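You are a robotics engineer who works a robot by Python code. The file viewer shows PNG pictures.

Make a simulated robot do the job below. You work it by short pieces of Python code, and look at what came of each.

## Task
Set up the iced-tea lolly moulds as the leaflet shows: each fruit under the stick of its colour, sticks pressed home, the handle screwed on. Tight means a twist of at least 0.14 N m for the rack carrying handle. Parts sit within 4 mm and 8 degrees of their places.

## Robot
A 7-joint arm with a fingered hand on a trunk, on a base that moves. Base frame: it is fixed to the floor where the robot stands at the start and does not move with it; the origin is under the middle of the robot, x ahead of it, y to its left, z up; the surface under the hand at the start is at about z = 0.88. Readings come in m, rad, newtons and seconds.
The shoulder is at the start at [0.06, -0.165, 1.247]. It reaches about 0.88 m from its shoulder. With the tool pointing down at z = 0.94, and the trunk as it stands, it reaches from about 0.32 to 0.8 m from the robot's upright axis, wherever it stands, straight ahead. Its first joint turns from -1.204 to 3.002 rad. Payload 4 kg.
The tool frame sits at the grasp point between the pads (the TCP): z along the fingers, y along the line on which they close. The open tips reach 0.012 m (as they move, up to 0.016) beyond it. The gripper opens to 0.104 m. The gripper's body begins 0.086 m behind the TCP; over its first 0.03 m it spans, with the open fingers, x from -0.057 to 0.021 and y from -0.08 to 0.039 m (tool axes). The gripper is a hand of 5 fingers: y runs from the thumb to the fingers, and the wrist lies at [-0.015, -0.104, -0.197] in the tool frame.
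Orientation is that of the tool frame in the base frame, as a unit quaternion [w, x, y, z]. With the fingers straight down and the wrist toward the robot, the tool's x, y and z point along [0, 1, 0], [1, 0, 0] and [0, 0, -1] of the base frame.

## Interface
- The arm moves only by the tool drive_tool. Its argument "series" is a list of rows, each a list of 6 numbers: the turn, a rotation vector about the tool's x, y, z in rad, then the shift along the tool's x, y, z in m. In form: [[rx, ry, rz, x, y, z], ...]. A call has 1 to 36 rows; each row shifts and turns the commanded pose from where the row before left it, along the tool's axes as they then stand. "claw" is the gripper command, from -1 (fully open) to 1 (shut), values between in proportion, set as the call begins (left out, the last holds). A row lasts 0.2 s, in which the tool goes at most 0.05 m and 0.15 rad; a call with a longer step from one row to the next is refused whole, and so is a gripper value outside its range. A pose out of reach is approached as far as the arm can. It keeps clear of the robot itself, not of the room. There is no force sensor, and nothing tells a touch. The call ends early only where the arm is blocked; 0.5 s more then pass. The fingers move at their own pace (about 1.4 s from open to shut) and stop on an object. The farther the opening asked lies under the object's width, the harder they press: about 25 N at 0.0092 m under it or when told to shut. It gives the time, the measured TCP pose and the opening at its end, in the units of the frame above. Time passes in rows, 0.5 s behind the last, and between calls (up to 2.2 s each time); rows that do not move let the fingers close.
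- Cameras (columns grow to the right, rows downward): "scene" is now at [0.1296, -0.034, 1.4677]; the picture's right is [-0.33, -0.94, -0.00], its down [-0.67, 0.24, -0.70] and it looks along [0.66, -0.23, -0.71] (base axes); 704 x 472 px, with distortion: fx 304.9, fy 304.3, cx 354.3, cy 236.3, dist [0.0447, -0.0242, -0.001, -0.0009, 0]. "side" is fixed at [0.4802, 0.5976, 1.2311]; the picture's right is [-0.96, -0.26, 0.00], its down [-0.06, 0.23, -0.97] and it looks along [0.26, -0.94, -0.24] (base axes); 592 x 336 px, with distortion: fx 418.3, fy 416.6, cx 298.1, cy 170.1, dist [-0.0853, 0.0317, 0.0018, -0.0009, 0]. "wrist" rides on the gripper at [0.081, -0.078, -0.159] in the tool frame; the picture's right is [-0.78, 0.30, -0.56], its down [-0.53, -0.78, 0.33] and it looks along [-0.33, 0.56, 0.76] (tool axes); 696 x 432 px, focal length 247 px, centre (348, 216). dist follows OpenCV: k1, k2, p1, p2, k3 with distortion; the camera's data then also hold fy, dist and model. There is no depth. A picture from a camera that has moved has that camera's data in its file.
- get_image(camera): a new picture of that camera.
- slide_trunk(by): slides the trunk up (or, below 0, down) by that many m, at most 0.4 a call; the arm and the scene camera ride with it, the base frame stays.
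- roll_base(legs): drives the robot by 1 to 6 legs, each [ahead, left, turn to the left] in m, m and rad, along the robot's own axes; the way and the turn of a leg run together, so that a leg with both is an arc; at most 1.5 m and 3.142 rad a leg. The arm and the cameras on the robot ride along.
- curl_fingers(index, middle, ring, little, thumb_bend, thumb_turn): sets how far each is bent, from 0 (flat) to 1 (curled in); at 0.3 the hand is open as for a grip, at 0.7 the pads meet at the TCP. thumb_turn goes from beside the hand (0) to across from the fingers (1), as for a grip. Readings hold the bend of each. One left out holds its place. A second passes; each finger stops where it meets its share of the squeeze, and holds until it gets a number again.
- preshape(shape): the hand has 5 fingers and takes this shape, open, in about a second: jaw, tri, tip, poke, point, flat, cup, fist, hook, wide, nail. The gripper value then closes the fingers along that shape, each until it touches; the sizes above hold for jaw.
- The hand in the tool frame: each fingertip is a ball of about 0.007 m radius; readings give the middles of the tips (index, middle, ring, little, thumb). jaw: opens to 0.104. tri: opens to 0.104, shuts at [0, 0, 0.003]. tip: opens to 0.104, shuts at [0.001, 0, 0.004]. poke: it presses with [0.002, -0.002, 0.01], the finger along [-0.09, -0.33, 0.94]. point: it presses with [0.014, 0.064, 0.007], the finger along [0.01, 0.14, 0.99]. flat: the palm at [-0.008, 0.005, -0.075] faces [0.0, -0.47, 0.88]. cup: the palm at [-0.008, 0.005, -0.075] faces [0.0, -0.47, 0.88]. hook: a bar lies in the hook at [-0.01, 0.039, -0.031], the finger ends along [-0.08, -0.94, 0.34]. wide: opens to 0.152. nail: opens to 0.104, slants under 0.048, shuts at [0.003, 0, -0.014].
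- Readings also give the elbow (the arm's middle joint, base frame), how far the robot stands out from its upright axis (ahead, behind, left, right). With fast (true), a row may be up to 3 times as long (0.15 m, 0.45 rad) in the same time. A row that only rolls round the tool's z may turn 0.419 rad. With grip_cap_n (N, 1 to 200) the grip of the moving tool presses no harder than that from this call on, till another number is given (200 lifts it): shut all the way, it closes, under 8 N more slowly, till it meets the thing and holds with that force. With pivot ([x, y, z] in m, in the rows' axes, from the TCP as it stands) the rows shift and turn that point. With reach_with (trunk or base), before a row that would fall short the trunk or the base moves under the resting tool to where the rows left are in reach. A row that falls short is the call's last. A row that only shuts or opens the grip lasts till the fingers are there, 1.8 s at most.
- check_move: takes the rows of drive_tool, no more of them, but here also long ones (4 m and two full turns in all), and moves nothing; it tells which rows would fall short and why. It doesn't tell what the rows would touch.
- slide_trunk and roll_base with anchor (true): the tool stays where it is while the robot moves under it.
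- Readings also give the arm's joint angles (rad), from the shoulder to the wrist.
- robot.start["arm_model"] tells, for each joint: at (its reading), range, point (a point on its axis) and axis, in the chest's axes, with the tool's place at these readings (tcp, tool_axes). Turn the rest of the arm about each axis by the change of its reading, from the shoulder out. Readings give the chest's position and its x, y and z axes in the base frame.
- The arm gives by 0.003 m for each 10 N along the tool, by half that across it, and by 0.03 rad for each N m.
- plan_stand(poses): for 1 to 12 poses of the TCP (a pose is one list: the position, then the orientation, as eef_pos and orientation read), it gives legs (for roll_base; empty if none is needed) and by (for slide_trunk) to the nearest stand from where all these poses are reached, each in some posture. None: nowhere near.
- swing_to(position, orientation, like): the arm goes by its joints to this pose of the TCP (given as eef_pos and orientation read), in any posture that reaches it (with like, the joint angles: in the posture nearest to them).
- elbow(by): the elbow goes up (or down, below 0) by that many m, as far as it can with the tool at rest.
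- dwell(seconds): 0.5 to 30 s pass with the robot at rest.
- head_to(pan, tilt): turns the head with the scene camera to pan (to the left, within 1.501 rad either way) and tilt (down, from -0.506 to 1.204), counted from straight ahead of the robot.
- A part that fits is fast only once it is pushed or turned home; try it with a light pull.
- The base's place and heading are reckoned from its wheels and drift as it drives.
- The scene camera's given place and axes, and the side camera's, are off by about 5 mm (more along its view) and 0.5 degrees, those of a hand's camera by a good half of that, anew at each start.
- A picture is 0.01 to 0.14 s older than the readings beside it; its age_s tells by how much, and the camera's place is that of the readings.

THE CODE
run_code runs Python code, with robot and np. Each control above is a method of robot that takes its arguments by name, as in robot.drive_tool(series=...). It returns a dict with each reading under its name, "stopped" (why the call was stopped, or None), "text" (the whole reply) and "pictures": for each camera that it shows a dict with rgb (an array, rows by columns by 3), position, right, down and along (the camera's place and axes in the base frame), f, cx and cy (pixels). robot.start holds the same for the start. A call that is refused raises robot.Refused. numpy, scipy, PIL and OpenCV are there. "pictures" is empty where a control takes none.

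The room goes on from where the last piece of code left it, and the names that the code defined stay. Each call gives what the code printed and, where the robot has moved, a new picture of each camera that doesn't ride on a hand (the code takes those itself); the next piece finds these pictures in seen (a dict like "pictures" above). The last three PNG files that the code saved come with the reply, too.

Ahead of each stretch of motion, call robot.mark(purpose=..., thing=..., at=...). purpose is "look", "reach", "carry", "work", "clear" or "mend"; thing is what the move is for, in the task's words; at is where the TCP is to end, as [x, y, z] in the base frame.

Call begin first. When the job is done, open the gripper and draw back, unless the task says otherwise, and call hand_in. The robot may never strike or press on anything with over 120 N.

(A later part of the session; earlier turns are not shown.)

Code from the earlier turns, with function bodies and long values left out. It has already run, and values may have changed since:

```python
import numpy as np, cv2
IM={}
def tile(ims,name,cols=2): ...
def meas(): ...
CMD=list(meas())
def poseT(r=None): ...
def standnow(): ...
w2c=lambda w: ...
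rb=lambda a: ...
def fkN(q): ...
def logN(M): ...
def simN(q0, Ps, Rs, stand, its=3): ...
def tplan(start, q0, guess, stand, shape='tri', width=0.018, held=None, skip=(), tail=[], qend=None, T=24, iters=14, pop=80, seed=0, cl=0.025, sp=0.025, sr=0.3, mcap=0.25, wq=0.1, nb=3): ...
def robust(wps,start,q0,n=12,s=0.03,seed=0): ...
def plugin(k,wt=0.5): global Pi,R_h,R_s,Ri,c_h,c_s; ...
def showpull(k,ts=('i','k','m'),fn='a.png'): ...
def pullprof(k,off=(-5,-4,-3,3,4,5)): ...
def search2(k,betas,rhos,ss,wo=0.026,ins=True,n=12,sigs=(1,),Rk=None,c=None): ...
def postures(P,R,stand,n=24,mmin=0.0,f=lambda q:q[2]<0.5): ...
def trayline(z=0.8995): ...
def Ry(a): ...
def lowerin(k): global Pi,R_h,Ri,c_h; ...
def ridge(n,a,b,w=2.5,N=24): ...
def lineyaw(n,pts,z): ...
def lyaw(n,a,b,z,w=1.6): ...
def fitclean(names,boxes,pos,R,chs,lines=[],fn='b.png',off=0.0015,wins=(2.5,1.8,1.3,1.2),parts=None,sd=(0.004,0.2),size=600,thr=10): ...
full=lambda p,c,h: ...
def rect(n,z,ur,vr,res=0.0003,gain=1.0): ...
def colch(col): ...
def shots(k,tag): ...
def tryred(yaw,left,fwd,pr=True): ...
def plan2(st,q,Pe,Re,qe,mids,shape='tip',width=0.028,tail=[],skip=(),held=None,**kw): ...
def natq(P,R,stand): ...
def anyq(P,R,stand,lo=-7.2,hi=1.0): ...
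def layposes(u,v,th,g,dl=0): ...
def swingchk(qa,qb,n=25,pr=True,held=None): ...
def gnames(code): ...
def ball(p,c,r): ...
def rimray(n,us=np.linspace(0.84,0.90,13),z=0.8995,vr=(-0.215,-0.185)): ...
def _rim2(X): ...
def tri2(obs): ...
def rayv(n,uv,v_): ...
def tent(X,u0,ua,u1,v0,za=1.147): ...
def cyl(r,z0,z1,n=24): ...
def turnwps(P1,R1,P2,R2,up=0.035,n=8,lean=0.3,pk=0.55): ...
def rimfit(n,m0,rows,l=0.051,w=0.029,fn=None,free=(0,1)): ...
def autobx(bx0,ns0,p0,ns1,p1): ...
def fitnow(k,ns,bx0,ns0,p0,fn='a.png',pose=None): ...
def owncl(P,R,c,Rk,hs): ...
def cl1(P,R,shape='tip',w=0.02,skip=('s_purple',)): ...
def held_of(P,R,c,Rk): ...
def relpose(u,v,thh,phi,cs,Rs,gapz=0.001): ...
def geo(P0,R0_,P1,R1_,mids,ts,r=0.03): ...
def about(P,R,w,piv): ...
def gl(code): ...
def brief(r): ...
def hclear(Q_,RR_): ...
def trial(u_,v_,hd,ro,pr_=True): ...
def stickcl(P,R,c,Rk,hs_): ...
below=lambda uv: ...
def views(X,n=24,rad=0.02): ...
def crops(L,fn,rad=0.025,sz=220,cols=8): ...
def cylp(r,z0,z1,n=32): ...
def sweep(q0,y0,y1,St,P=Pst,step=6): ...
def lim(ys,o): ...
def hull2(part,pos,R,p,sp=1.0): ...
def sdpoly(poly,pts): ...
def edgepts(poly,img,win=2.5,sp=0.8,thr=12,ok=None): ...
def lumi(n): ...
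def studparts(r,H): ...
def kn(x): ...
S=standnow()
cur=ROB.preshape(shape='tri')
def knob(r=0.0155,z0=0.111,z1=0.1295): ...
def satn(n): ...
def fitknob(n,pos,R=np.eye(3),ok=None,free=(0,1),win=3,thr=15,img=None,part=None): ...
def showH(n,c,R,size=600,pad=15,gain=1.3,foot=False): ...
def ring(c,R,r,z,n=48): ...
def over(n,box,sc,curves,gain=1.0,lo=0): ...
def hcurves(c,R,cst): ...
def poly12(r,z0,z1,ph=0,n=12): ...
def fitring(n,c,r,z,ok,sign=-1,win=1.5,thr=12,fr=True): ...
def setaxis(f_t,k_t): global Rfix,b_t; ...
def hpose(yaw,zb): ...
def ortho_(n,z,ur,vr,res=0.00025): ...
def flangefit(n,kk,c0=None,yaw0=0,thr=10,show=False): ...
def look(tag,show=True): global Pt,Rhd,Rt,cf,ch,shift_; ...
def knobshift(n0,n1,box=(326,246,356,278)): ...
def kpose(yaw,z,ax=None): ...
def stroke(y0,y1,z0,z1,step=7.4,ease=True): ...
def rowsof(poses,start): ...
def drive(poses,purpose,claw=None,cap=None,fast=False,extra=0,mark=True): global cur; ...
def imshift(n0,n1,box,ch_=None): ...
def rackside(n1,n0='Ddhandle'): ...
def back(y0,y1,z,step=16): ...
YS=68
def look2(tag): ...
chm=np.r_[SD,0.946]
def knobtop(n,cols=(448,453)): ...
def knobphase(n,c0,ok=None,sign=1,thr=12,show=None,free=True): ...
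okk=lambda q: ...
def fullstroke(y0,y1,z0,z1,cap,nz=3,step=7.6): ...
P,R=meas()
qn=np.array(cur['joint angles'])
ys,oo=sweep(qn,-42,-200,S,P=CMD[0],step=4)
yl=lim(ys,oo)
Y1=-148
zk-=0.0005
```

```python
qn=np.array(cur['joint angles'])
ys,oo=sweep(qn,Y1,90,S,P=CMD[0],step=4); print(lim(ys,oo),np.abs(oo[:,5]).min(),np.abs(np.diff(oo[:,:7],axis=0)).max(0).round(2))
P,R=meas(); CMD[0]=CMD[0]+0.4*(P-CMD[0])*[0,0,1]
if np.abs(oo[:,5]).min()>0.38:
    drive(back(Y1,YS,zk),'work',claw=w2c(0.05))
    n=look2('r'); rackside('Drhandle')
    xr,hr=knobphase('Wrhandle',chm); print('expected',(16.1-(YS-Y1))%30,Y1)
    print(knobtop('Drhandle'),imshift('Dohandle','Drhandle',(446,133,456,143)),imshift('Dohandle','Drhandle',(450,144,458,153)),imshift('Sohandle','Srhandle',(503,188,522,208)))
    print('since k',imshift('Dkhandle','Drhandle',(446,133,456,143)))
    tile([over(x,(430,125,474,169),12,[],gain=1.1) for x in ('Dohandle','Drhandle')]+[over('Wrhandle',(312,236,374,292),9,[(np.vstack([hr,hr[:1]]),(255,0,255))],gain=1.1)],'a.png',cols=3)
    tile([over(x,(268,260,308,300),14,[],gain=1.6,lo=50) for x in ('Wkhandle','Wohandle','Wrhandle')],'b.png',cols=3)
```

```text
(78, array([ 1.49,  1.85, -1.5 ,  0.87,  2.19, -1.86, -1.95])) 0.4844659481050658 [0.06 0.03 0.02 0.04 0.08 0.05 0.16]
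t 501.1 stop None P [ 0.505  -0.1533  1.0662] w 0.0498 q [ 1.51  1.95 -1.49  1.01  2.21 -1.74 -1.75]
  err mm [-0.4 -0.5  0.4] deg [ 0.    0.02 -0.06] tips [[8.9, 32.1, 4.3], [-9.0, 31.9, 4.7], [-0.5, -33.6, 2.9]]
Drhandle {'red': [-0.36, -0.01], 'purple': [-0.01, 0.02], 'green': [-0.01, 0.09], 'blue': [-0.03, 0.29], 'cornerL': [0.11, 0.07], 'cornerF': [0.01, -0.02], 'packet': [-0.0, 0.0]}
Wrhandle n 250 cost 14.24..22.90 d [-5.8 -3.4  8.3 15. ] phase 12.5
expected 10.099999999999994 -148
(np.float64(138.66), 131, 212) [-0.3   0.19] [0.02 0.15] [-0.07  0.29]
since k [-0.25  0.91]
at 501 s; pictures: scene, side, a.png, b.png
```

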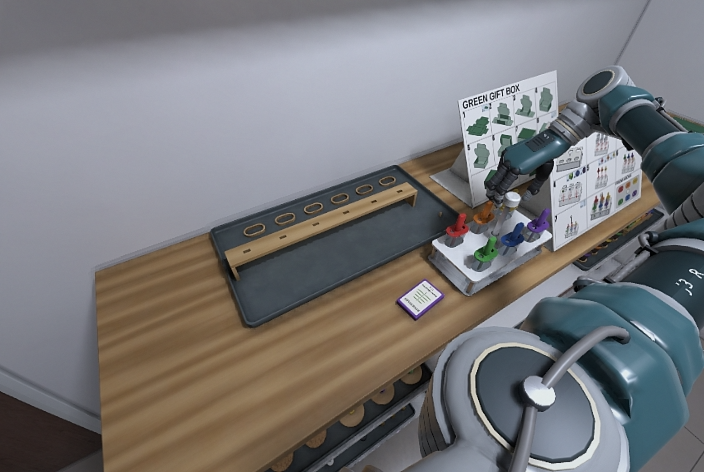

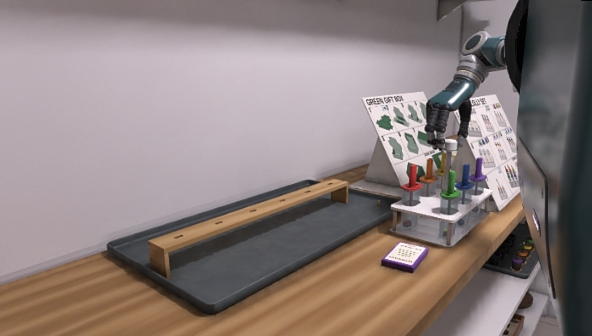

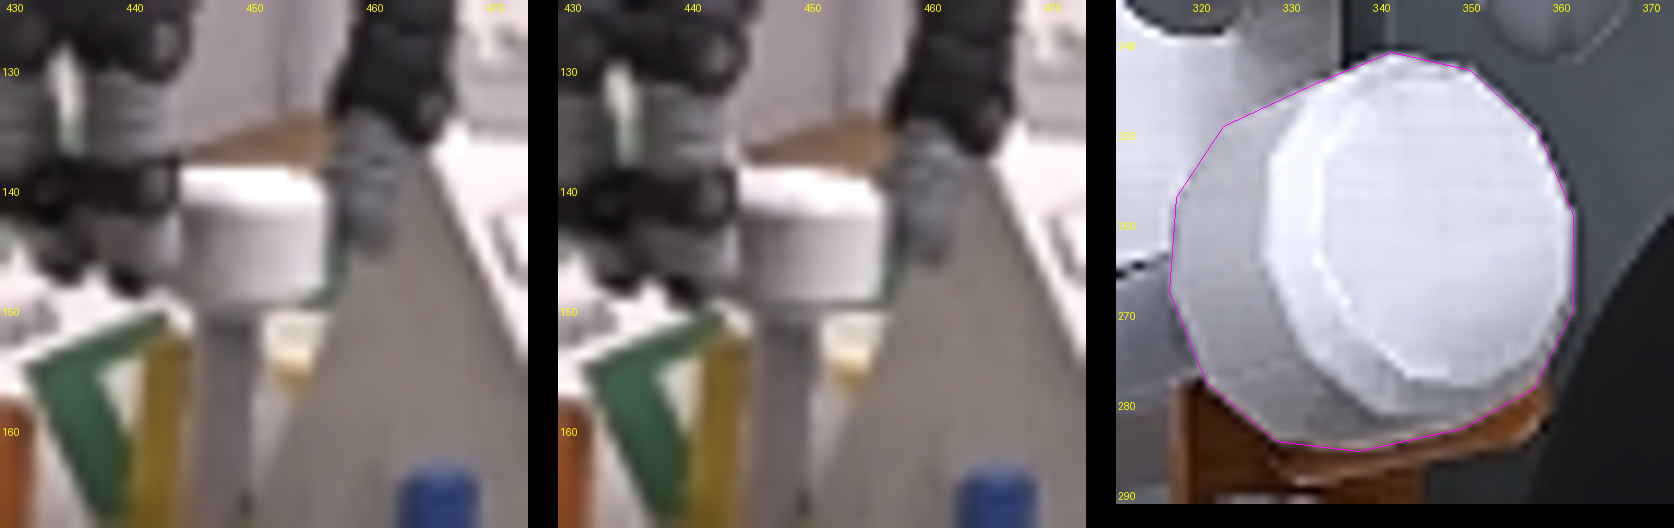

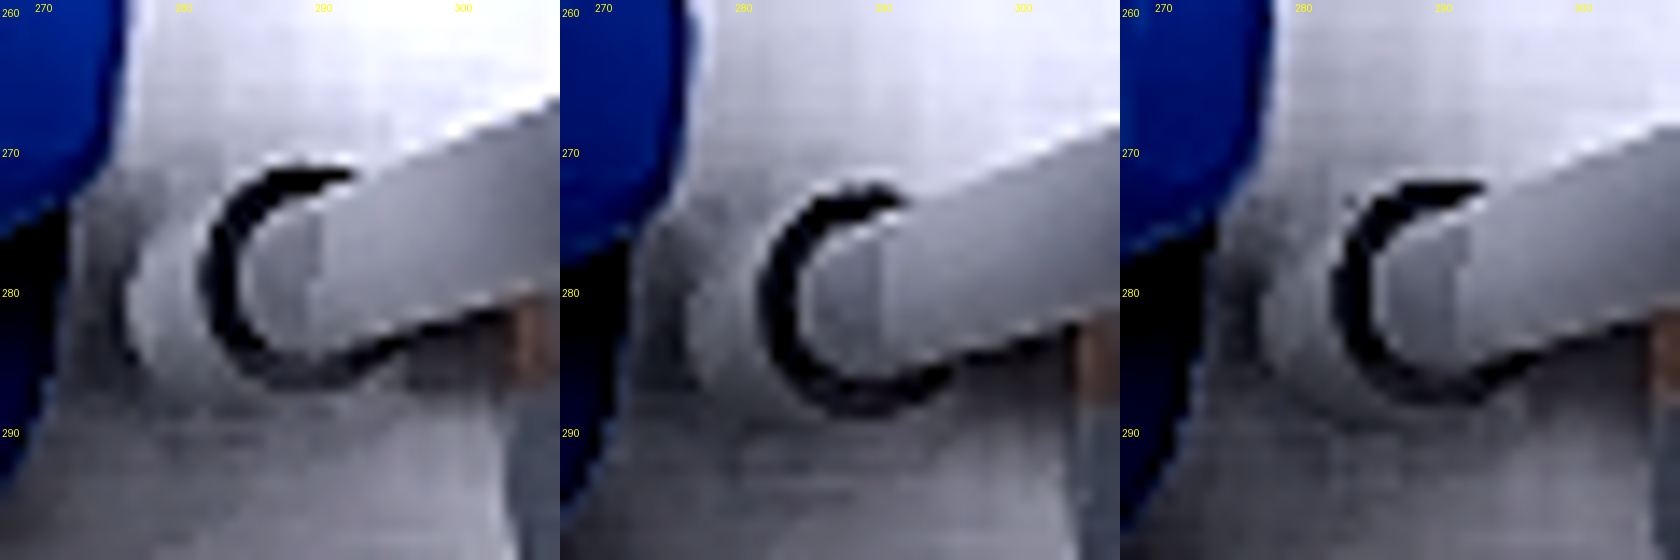

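```python
fullstroke(YS,-38,zk,zk-0.0005,9); zk-=0.0005
n=look2('s'); rackside('Dshandle','Dphandle')
tile([over(x,(312,230,374,292),10,[],gain=1.6,lo=0) for x in ('Wihandle','Wphandle','Wshandle')],'a.png',cols=3)
```

```text
t 505.9 stop None P [ 0.5082 -0.1533  1.0671] w 0.0245 q [ 0.8   2.4  -1.43  1.85  1.6  -0.46  0.67]
  err mm [1.1 0.  1. ] deg [ 0.05 -0.71  0.23] tips [[9.2, 16.4, 4.2], [-8.5, 18.1, 4.3], [0.7, -22.2, 1.9]]
Dshandle {'red': [-0.09, 0.04], 'purple': [0.0, -0.0], 'green': [-0.15, 0.09], 'blue': [0.04, -0.0], 'cornerL': [0.01, -0.02], 'cornerF': [0.01, -0.03], 'packet': [0.03, -0.03]}
at 506 s; pictures: scene, side, a.png
```

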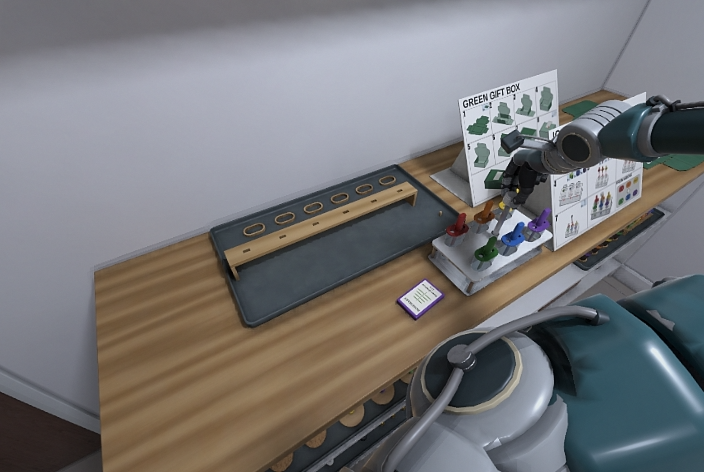

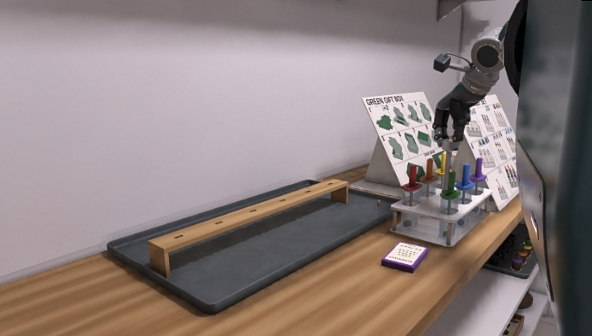

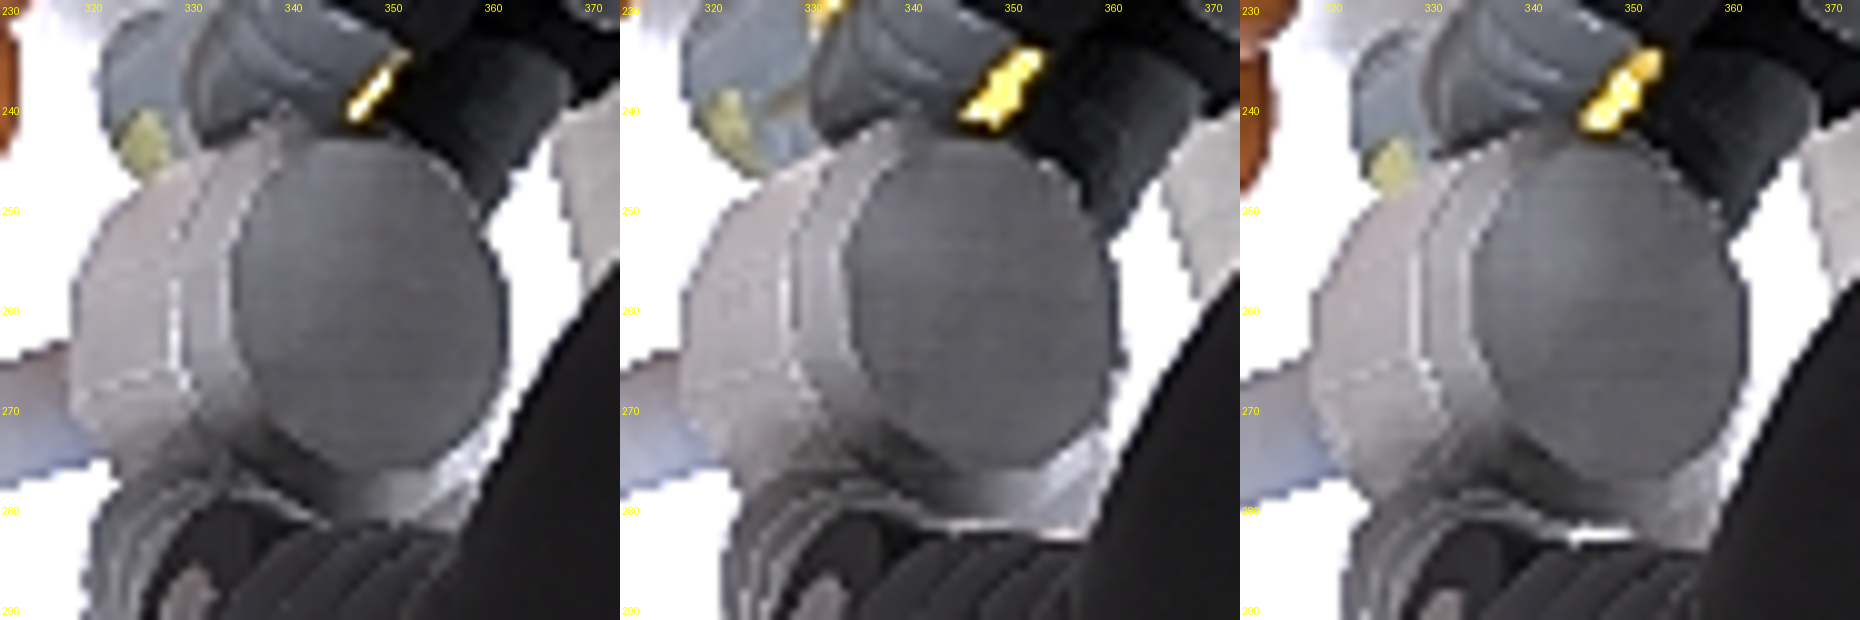

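```python
qn=np.array(cur['joint angles'])
ys,oo=sweep(qn,-38,-200,S,P=CMD[0],step=4); yl=lim(ys,oo); print(yl,np.abs(oo[:,5]).min())
drive(stroke(-38,Y1,zk,zk-0.0005),'work'); zk-=0.0004
n=look2('t'); rackside('Dthandle','Dqhandle')
tile([over(x,(312,230,374,292),10,[],gain=1.6,lo=0) for x in ('Wnhandle','Wqhandle','Wthandle')],'a.png',cols=3)
```

```text
(-176, array([ 0.26,  1.89, -0.76,  1.19,  1.83, -1.87,  2.76])) 0.4668316654320517
t 509.5 stop None P [ 0.5024 -0.1543  1.0666] w 0.0246 q [ 0.32  2.06 -0.88  1.5   1.68 -1.64  2.48]
  err mm [-1.5  0.1  1.3] deg [-0.6   0.13  0.05] tips [[8.9, 16.8, 3.2], [-9.1, 16.7, 3.9], [0.3, -21.6, 3.3]]
Dthandle {'red': [-0.09, 0.1], 'purple': [-0.02, 0.02], 'green': [0.06, -0.08], 'blue': [-0.0, 0.01], 'cornerL': [0.04, -0.01], 'cornerF': [-0.03, 0.01], 'packet': [0.15, -0.08]}
at 509 s; pictures: scene, side, a.png
```

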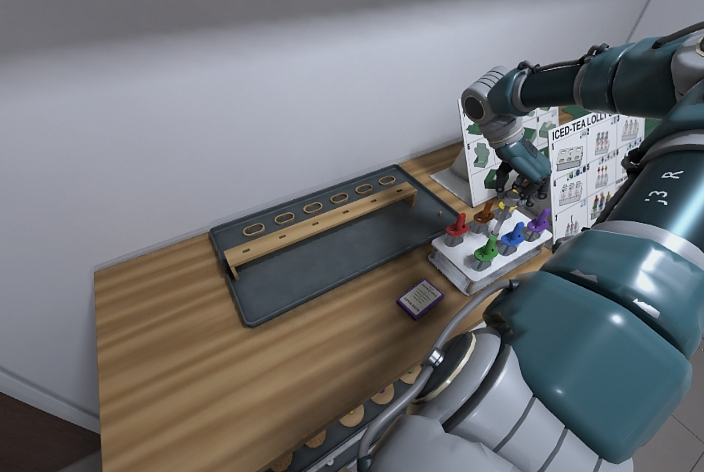

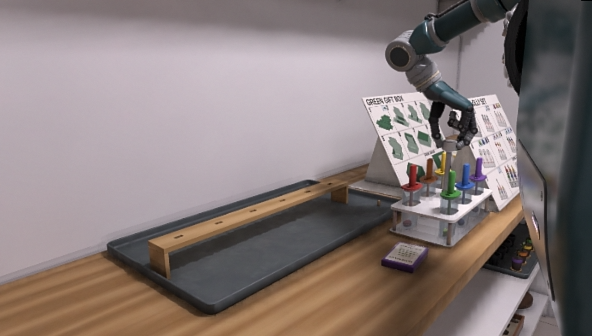

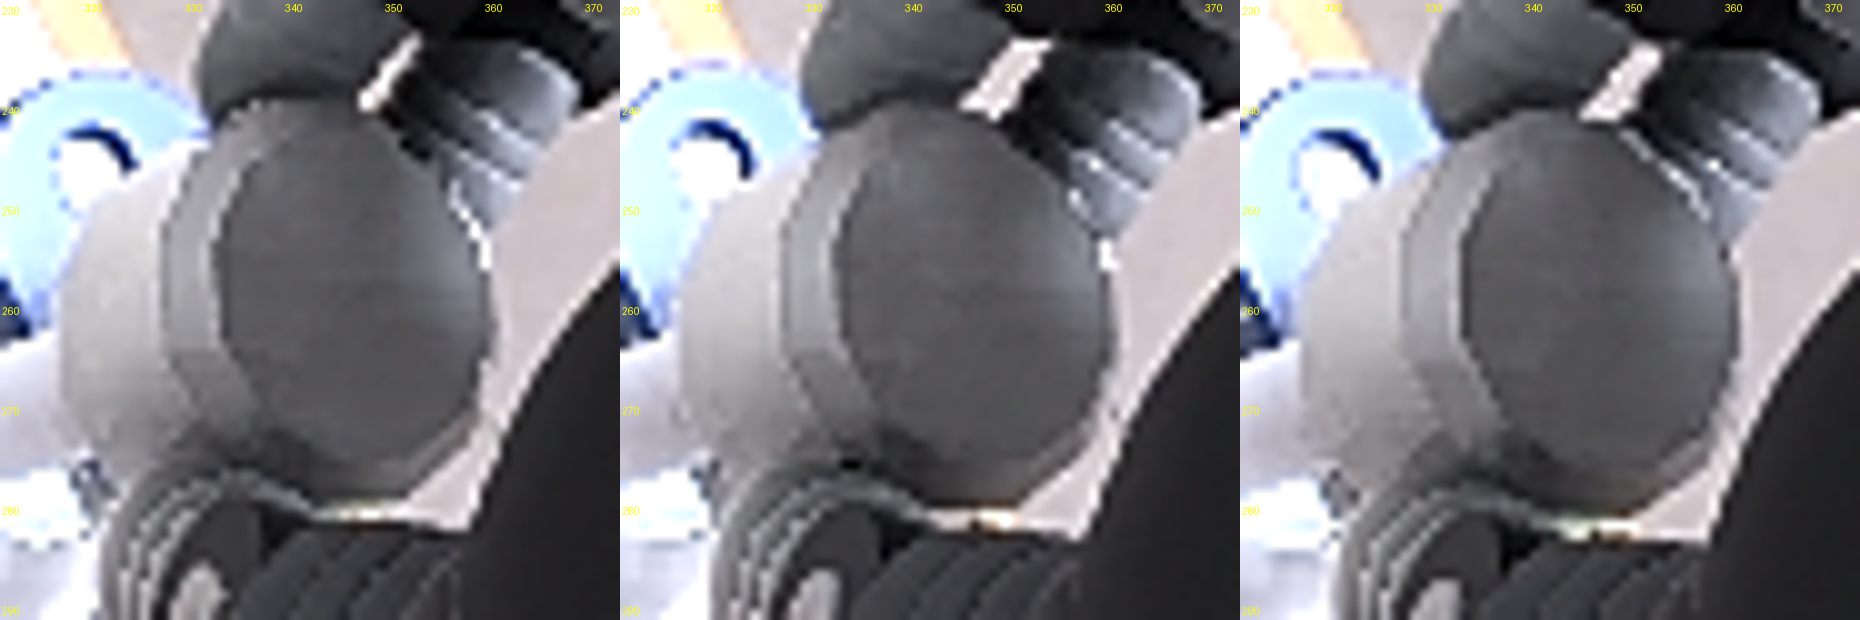

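```python
qn=np.array(cur['joint angles'])
ys,oo=sweep(qn,Y1,90,S,P=CMD[0],step=4); print(lim(ys,oo),np.abs(oo[:,5]).min(),np.abs(np.diff(oo[:,:7],axis=0)).max(0).round(2))
P,R=meas(); CMD[0]=CMD[0]+0.3*(P-CMD[0])
if np.abs(oo[:,5]).min()>0.38:
    drive(back(Y1,YS,zk),'work',claw=w2c(0.05))
    n=look2('u'); rackside('Duhandle')
    xu,hu=knobphase('Wuhandle',chm); print('expected',(12.5-(YS-Y1))%30,Y1)
    print(knobtop('Duhandle'),imshift('Drhandle','Duhandle',(446,133,456,143)),imshift('Drhandle','Duhandle',(450,144,458,153)),imshift('Srhandle','Suhandle',(503,188,522,208)))
    print('since k',imshift('Dkhandle','Duhandle',(446,133,456,143)))
    tile([over(x,(430,125,474,169),12,[],gain=1.1) for x in ('Drhandle','Duhandle')]+[over('Wuhandle',(312,236,374,292),9,[(np.vstack([hu,hu[:1]]),(255,0,255))],gain=1.1)],'a.png',cols=3)
    tile([over(x,(268,260,308,300),14,[],gain=1.6,lo=50) for x in ('Wohandle','Wrhandle','Wuhandle')],'b.png',cols=3)
```

```text
(78, array([ 1.47,  1.85, -1.5 ,  0.87,  2.2 , -1.85, -1.96])) 0.4306569408342429 [0.07 0.03 0.02 0.04 0.09 0.05 0.17]
t 514.6 stop None P [ 0.5054 -0.1506  1.0674] w 0.0500 q [ 1.51  1.95 -1.52  1.02  2.22 -1.72 -1.77]
  err mm [-0.1  2.4  1.4] deg [-0.07 -0.31  0.09] tips [[8.8, 32.1, 4.3], [-8.6, 31.6, 3.9], [0.3, -33.1, 2.8]]
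Duhandle {'red': [-0.4, 0.03], 'purple': [-0.01, 0.03], 'green': [-0.01, 0.09], 'blue': [-0.03, 0.32], 'cornerL': [0.13, 0.08], 'cornerF': [0.01, -0.05], 'packet': [0.0, -0.0]}
Wuhandle n 244 cost 9.40..17.70 d [-6.4 -2.3  7.7 15. ] phase 11.5
expected 6.5 -148
(np.float64(138.84), 131, 154) [-0.11  0.32] [-0.08  0.18] [-1.16  2.4 ]
since k [-0.4   1.23]
at 515 s; pictures: scene, side, a.png, b.png
```

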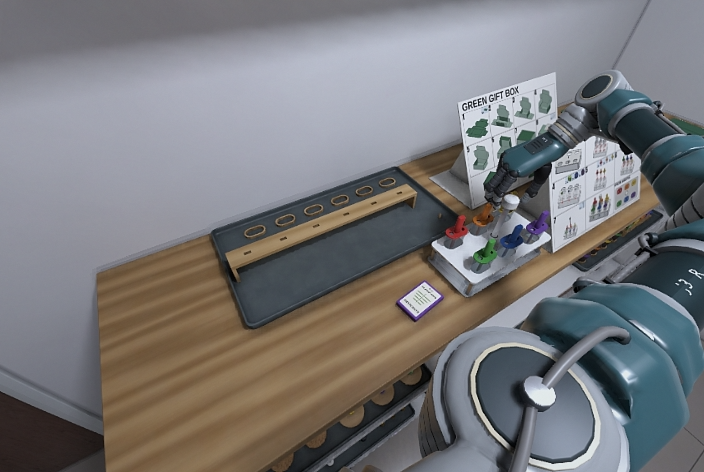

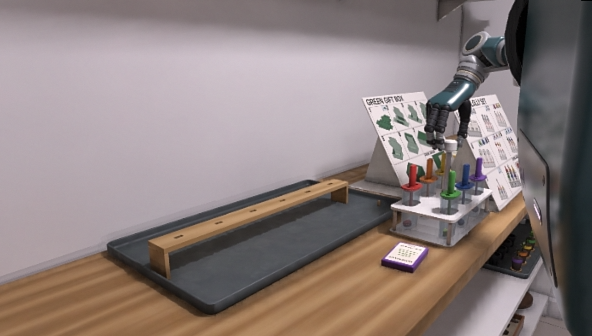

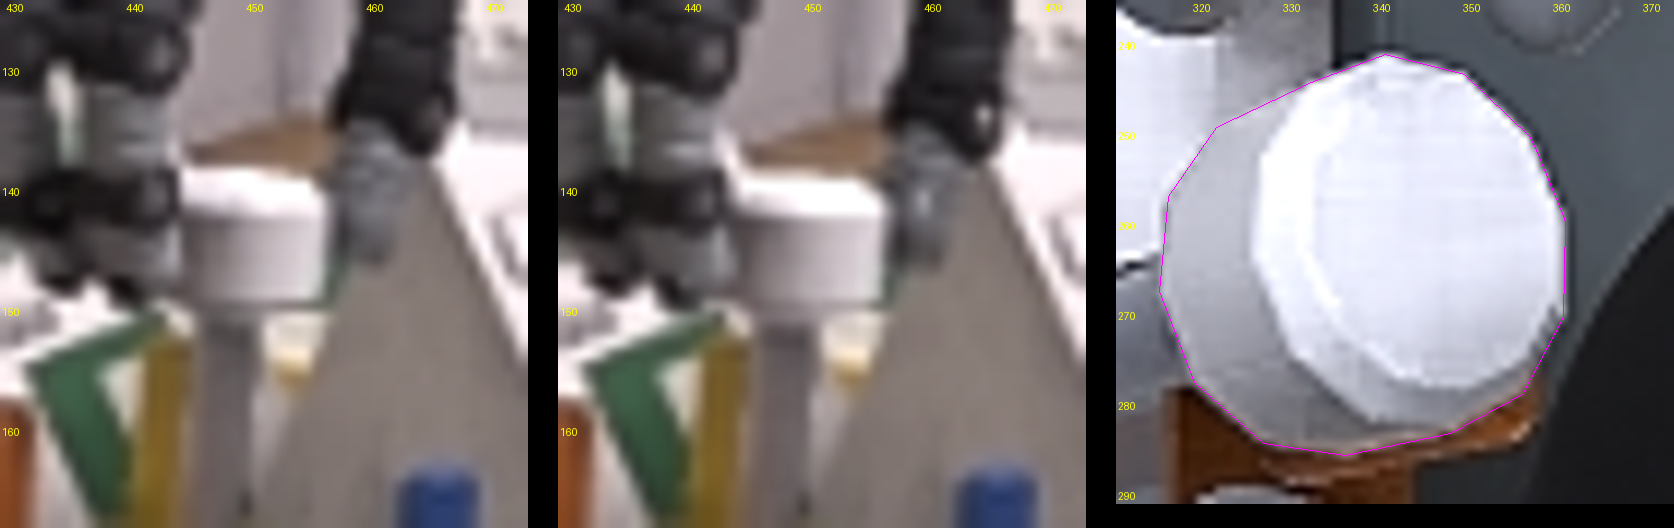

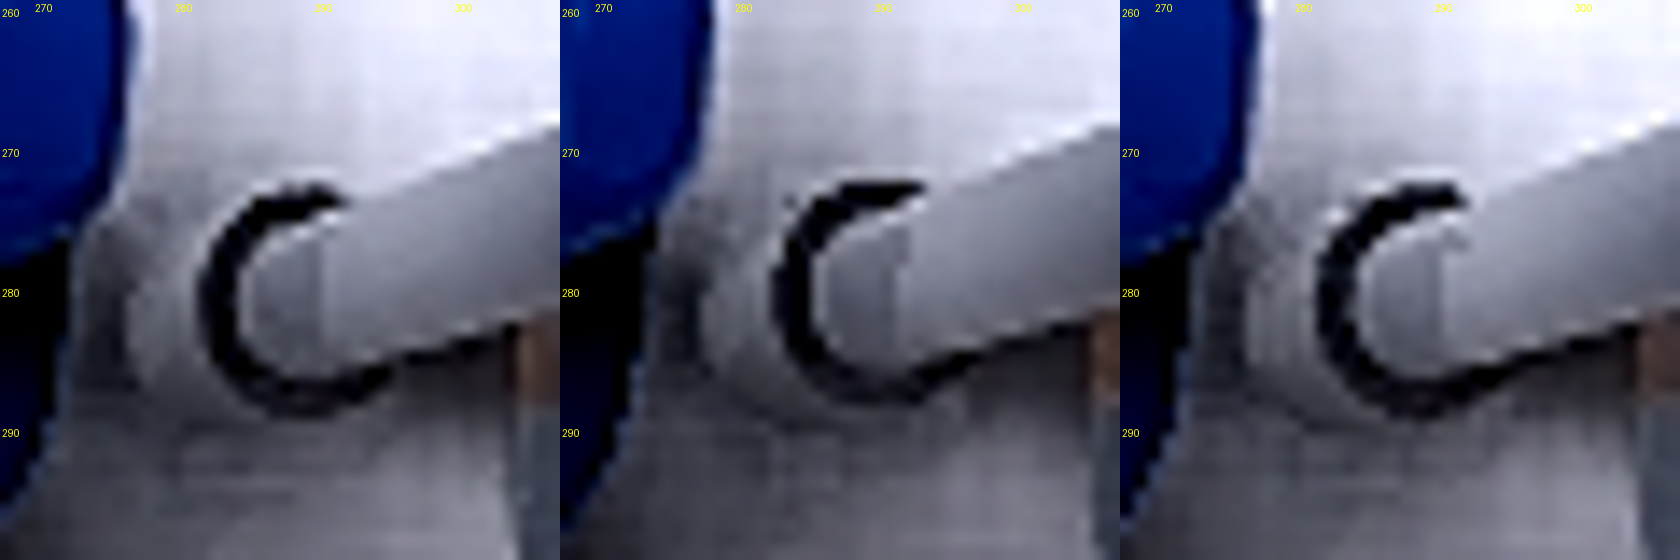

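```python
print(cur['robot x, y, heading'],cur['chest position'],cur['chest axes'],cur['trunk travel left (down, up)'],cur['head pan, tilt'])
print(standnow(),S)
n=look2('v')
for a,b_ in (('Srhandle','Suhandle'),('Srhandle','Svhandle'),('Skhandle','Svhandle')): print(a,b_,imshift(a,b_,(225,195,420,290)),imshift(a,b_,(395,280,445,320)))
for a,b_ in (('Drhandle','Duhandle'),('Drhandle','Dvhandle'),('Dkhandle','Drhandle')): print(a,b_,imshift(a,b_,(515,100,560,300)))
print(IM['Srhandle']['position'],IM['Suhandle']['position'],IM['Svhandle']['position'])
print(imshift('Wuhandle','Wvhandle',(220,190,300,330)))
tile([over(x,(490,0,592,336),3,[],gain=1.2) for x in ('Dkhandle','Drhandle','Duhandle','Dvhandle')],'a.png',cols=4)
```

```text
[np.float64(0.3074535486629184), np.float64(0.3404961202100658), np.float64(-0.13)] [0.29926438554669077, 0.3368715364469536, 1.2569000000000001] [[0.9911, -0.1328, -0.0001], [0.1328, 0.9911, 0.0052], [-0.0006, -0.0051, 1.0]] [-0.745, 0.165] [-0.852, 0.798]
[0.1311 0.4311 0.3011 1.2569] [0.1311 0.4313 0.3011 1.25  ]
Srhandle Suhandle [0.42 1.5 ] [-0.39  1.46]
Srhandle Svhandle [0.42 1.5 ] [-0.39  1.46]
Skhandle Svhandle [0.55 1.82] [-0.47  1.73]
Drhandle Duhandle [ 1.51 -1.8 ]
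Drhandle Dvhandle [ 1.51 -1.8 ]
Dkhandle Drhandle [ 0.86 -0.72]
[0.3954 0.2596 1.4702] [0.3956 0.2594 1.4759] [0.3956 0.2594 1.4759]
[-0. -0.]
at 515 s; pictures: a.png
```

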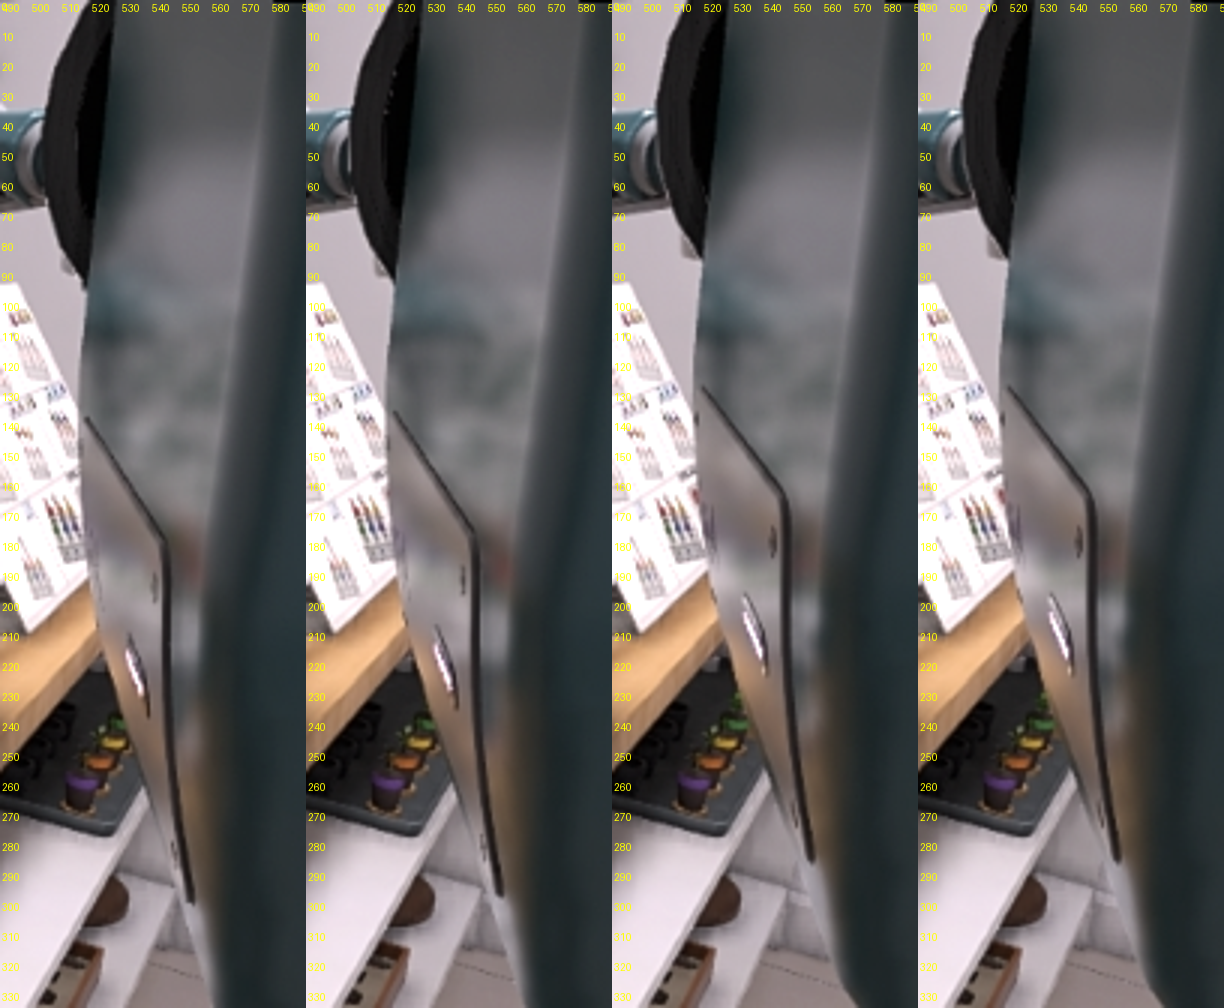

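```python
S=standnow(); qn=np.array(cur['joint angles'])
ys,oo=sweep(qn,YS,-200,S,P=CMD[0],step=4); yl=lim(ys,oo); print(yl,np.abs(oo[:,5]).min())
P,R=meas(); print(P-CMD[0]); CMD[0]=CMD[0]+0.35*(P-CMD[0])
fullstroke(YS,-38,zk,zk-0.0005,9); zk-=0.0005
n=look2('w'); rackside('Dwhandle','Dshandle')
tile([over(x,(312,230,374,292),10,[],gain=1.6,lo=0) for x in ('Wphandle','Wshandle','Wwhandle')],'a.png',cols=3)
```

```text
(-180, array([ 0.22,  1.89, -0.75,  1.17,  1.87, -1.86,  2.8 ])) 0.4000539660786039
[-0.0001  0.0024  0.0014]
t 519.9 stop None P [ 0.5074 -0.1547  1.0661] w 0.0245 q [ 0.76  2.39 -1.44  1.85  1.59 -0.43  0.69]
  err mm [ 1.4 -0.1  1.5] deg [ 0.13 -0.43  0.18] tips [[9.1, 17.0, 4.1], [-9.5, 17.9, 4.3], [0.3, -21.9, 2.9]]
Dwhandle {'red': [-0.04, 0.08], 'purple': [-0.03, 0.05], 'green': [0.07, -0.02], 'blue': [-0.03, 0.01], 'cornerL': [-0.04, 0.0], 'cornerF': [0.01, 0.0], 'packet': [-0.04, 0.01]}
at 520 s; pictures: scene, side, a.png
```

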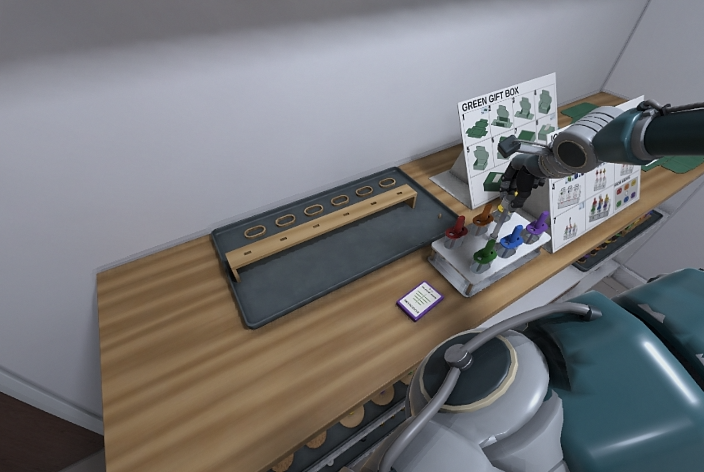

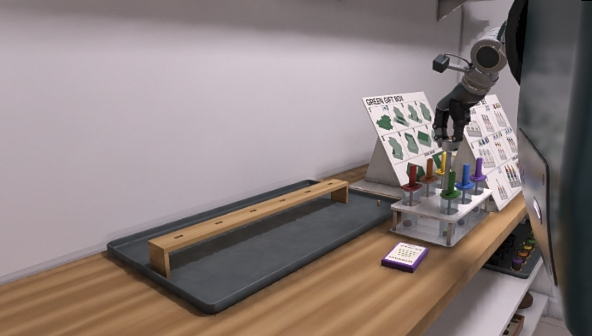

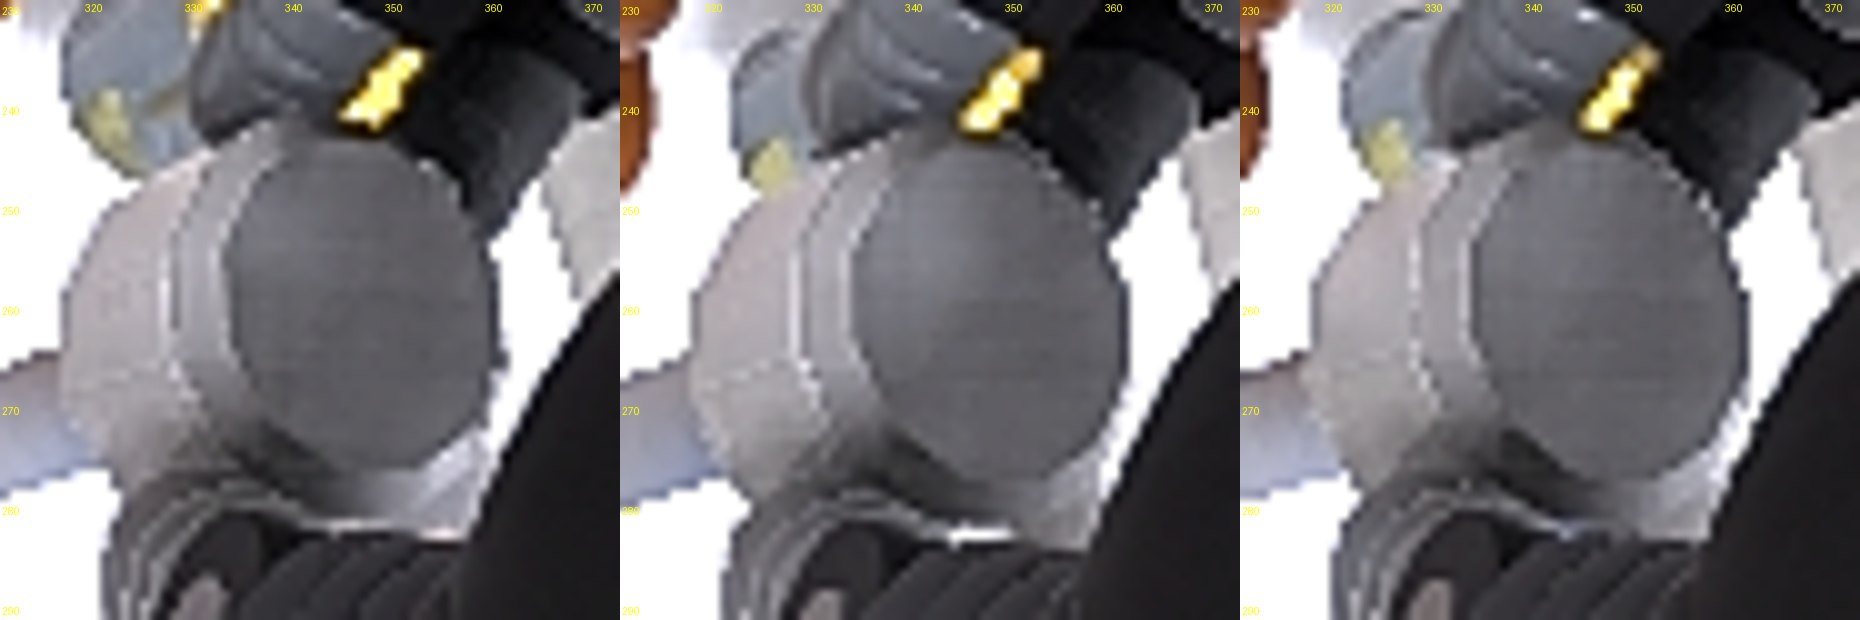

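```python
qn=np.array(cur['joint angles'])
ys,oo=sweep(qn,-38,-200,S,P=CMD[0],step=4); yl=lim(ys,oo); print(yl,np.abs(oo[:,5]).min())
Y1=-166
drive(stroke(-38,Y1,zk,zk-0.0005),'work'); zk-=0.0004
n=look2('x'); rackside('Dxhandle','Dthandle')
tile([over(x,(312,230,374,292),10,[],gain=1.6,lo=0) for x in ('Wqhandle','Wthandle','Wxhandle')],'a.png',cols=3)
```

```text
(-176, array([ 0.29,  1.88, -0.78,  1.19,  1.81, -1.87,  2.76])) 0.4250495992137134
t 523.9 stop None P [ 0.5035 -0.1557  1.0653] w 0.0240 q [ 0.28  1.97 -0.83  1.34  1.8  -1.76  2.67]
  err mm [-0.7 -2.1  0.9] deg [-0.28 -0.08  0.22] tips [[9.2, 15.8, 3.5], [-7.4, 18.3, 3.6], [0.5, -22.9, 3.1]]
Dxhandle {'red': [-0.06, 0.32], 'purple': [0.01, -0.01], 'green': [-0.05, 0.05], 'blue': [-0.0, 0.02], 'cornerL': [-0.04, 0.0], 'cornerF': [-0.0, 0.0], 'packet': [0.01, 0.05]}
at 524 s; pictures: scene, side, a.png
```

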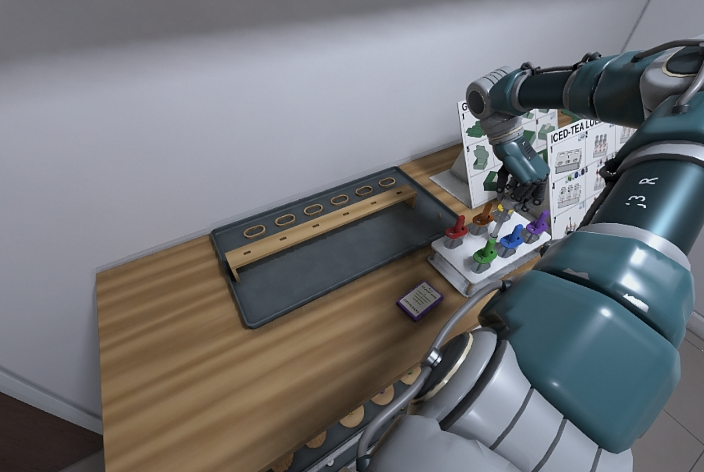

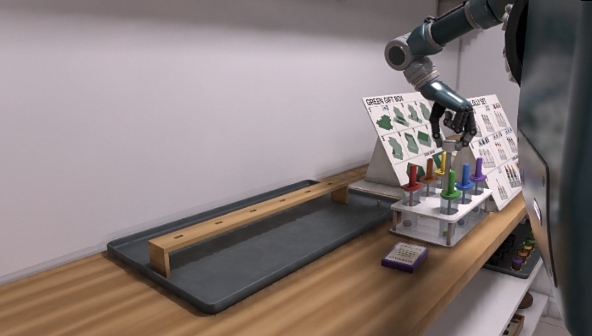

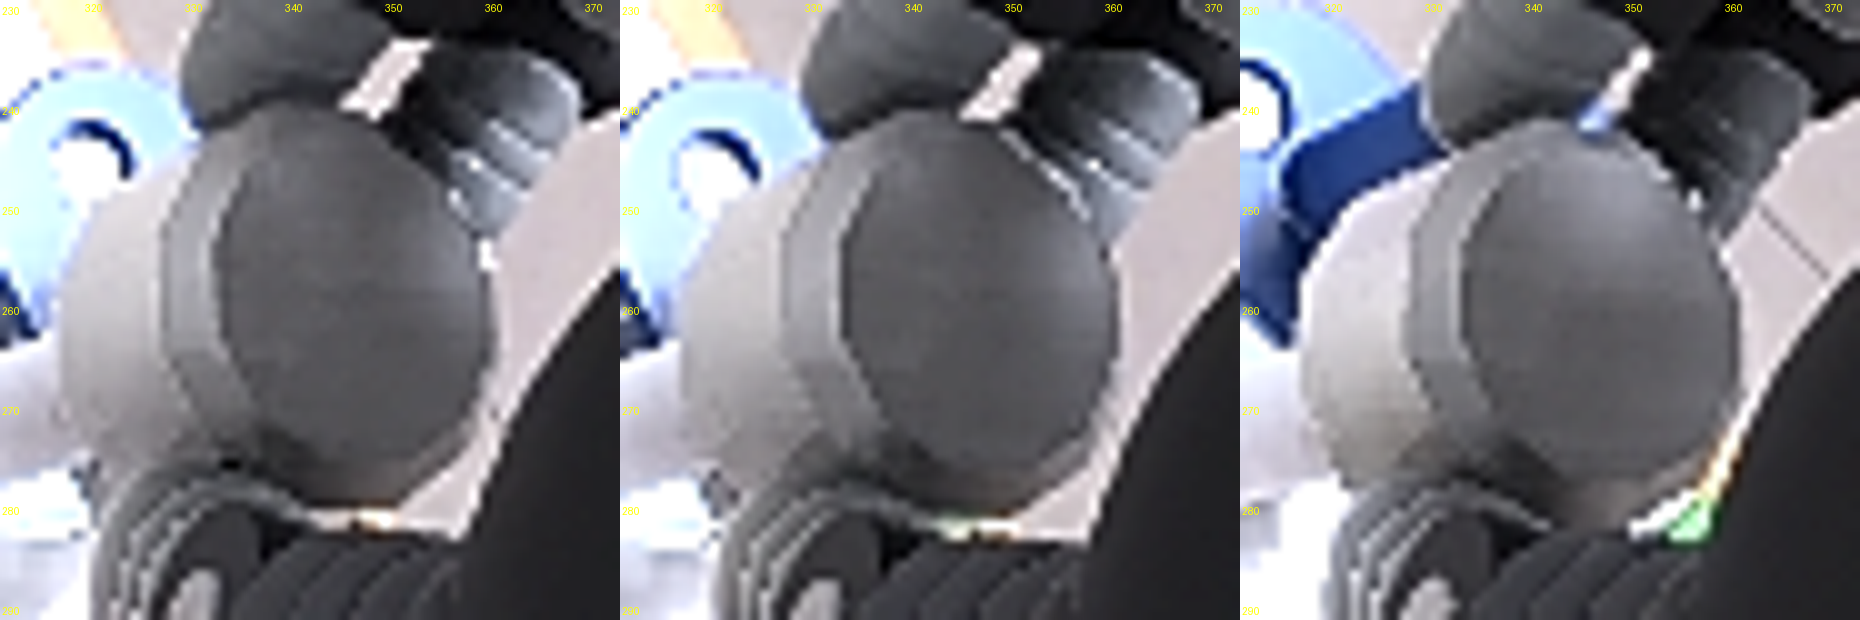

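```python
S=standnow(); qn=np.array(cur['joint angles'])
ys,oo=sweep(qn,Y1,90,S,P=CMD[0],step=4); print(S,lim(ys,oo),np.abs(oo[:,5]).min(),np.abs(np.diff(oo[:,:7],axis=0)).max(0).round(2))
P,R=meas(); CMD[0]=CMD[0]+0.3*(P-CMD[0])
if np.abs(oo[:,5]).min()>0.33:
    drive(back(Y1,YS,zk,step=14),'work',claw=w2c(0.05))
    n=look2('y'); rackside('Dyhandle')
    xy,hy=knobphase('Wyhandle',chm); print('expected',(11.5-(YS-Y1))%30,Y1)
    print(knobtop('Dyhandle'),imshift('Duhandle','Dyhandle',(446,133,456,143)),imshift('Duhandle','Dyhandle',(450,144,458,153)))
    print('since k',imshift('Dkhandle','Dyhandle',(446,133,456,143)))
    tile([over(x,(430,125,474,169),12,[],gain=1.1) for x in ('Duhandle','Dyhandle')]+[over('Wyhandle',(312,236,374,292),9,[(np.vstack([hy,hy[:1]]),(255,0,255))],gain=1.1)],'a.png',cols=3)
    tile([over(x,(268,260,308,300),14,[],gain=1.6,lo=50) for x in ('Wrhandle','Wuhandle','Wyhandle')],'b.png',cols=3)
```

```text
[0.1318 0.4309 0.3011 1.2546] (82, array([ 1.47,  1.84, -1.52,  0.85,  2.19, -1.88, -2.03])) 0.38355861499195293 [0.08 0.03 0.02 0.04 0.1  0.06 0.18]
t 529.8 stop None P [ 0.5037 -0.1509  1.0664] w 0.0491 q [ 1.51  1.95 -1.52  1.02  2.22 -1.72 -1.76]
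  err mm [-1.1  2.2  1.5] deg [ 0.24 -0.02 -0.1 ] tips [[8.0, 31.7, 3.2], [-8.3, 32.0, 4.2], [-0.4, -32.6, 2.8]]
Dyhandle {'red': [-0.41, 0.06], 'purple': [0.01, 0.03], 'green': [-0.01, 0.1], 'blue': [-0.02, 0.23], 'cornerL': [0.06, 0.06], 'cornerF': [0.04, -0.04], 'packet': [0.0, 0.0]}
Wyhandle n 154 cost 3.76..8.36 d [-7.7 -3.3  9.1 14.7] phase 19.5
expected 17.5 -166
(np.float64(134.0), 131, 118) [-0.15  0.33] [0.09 0.35]
since k [-0.51  1.6 ]
at 530 s; pictures: scene, side, a.png, b.png
```

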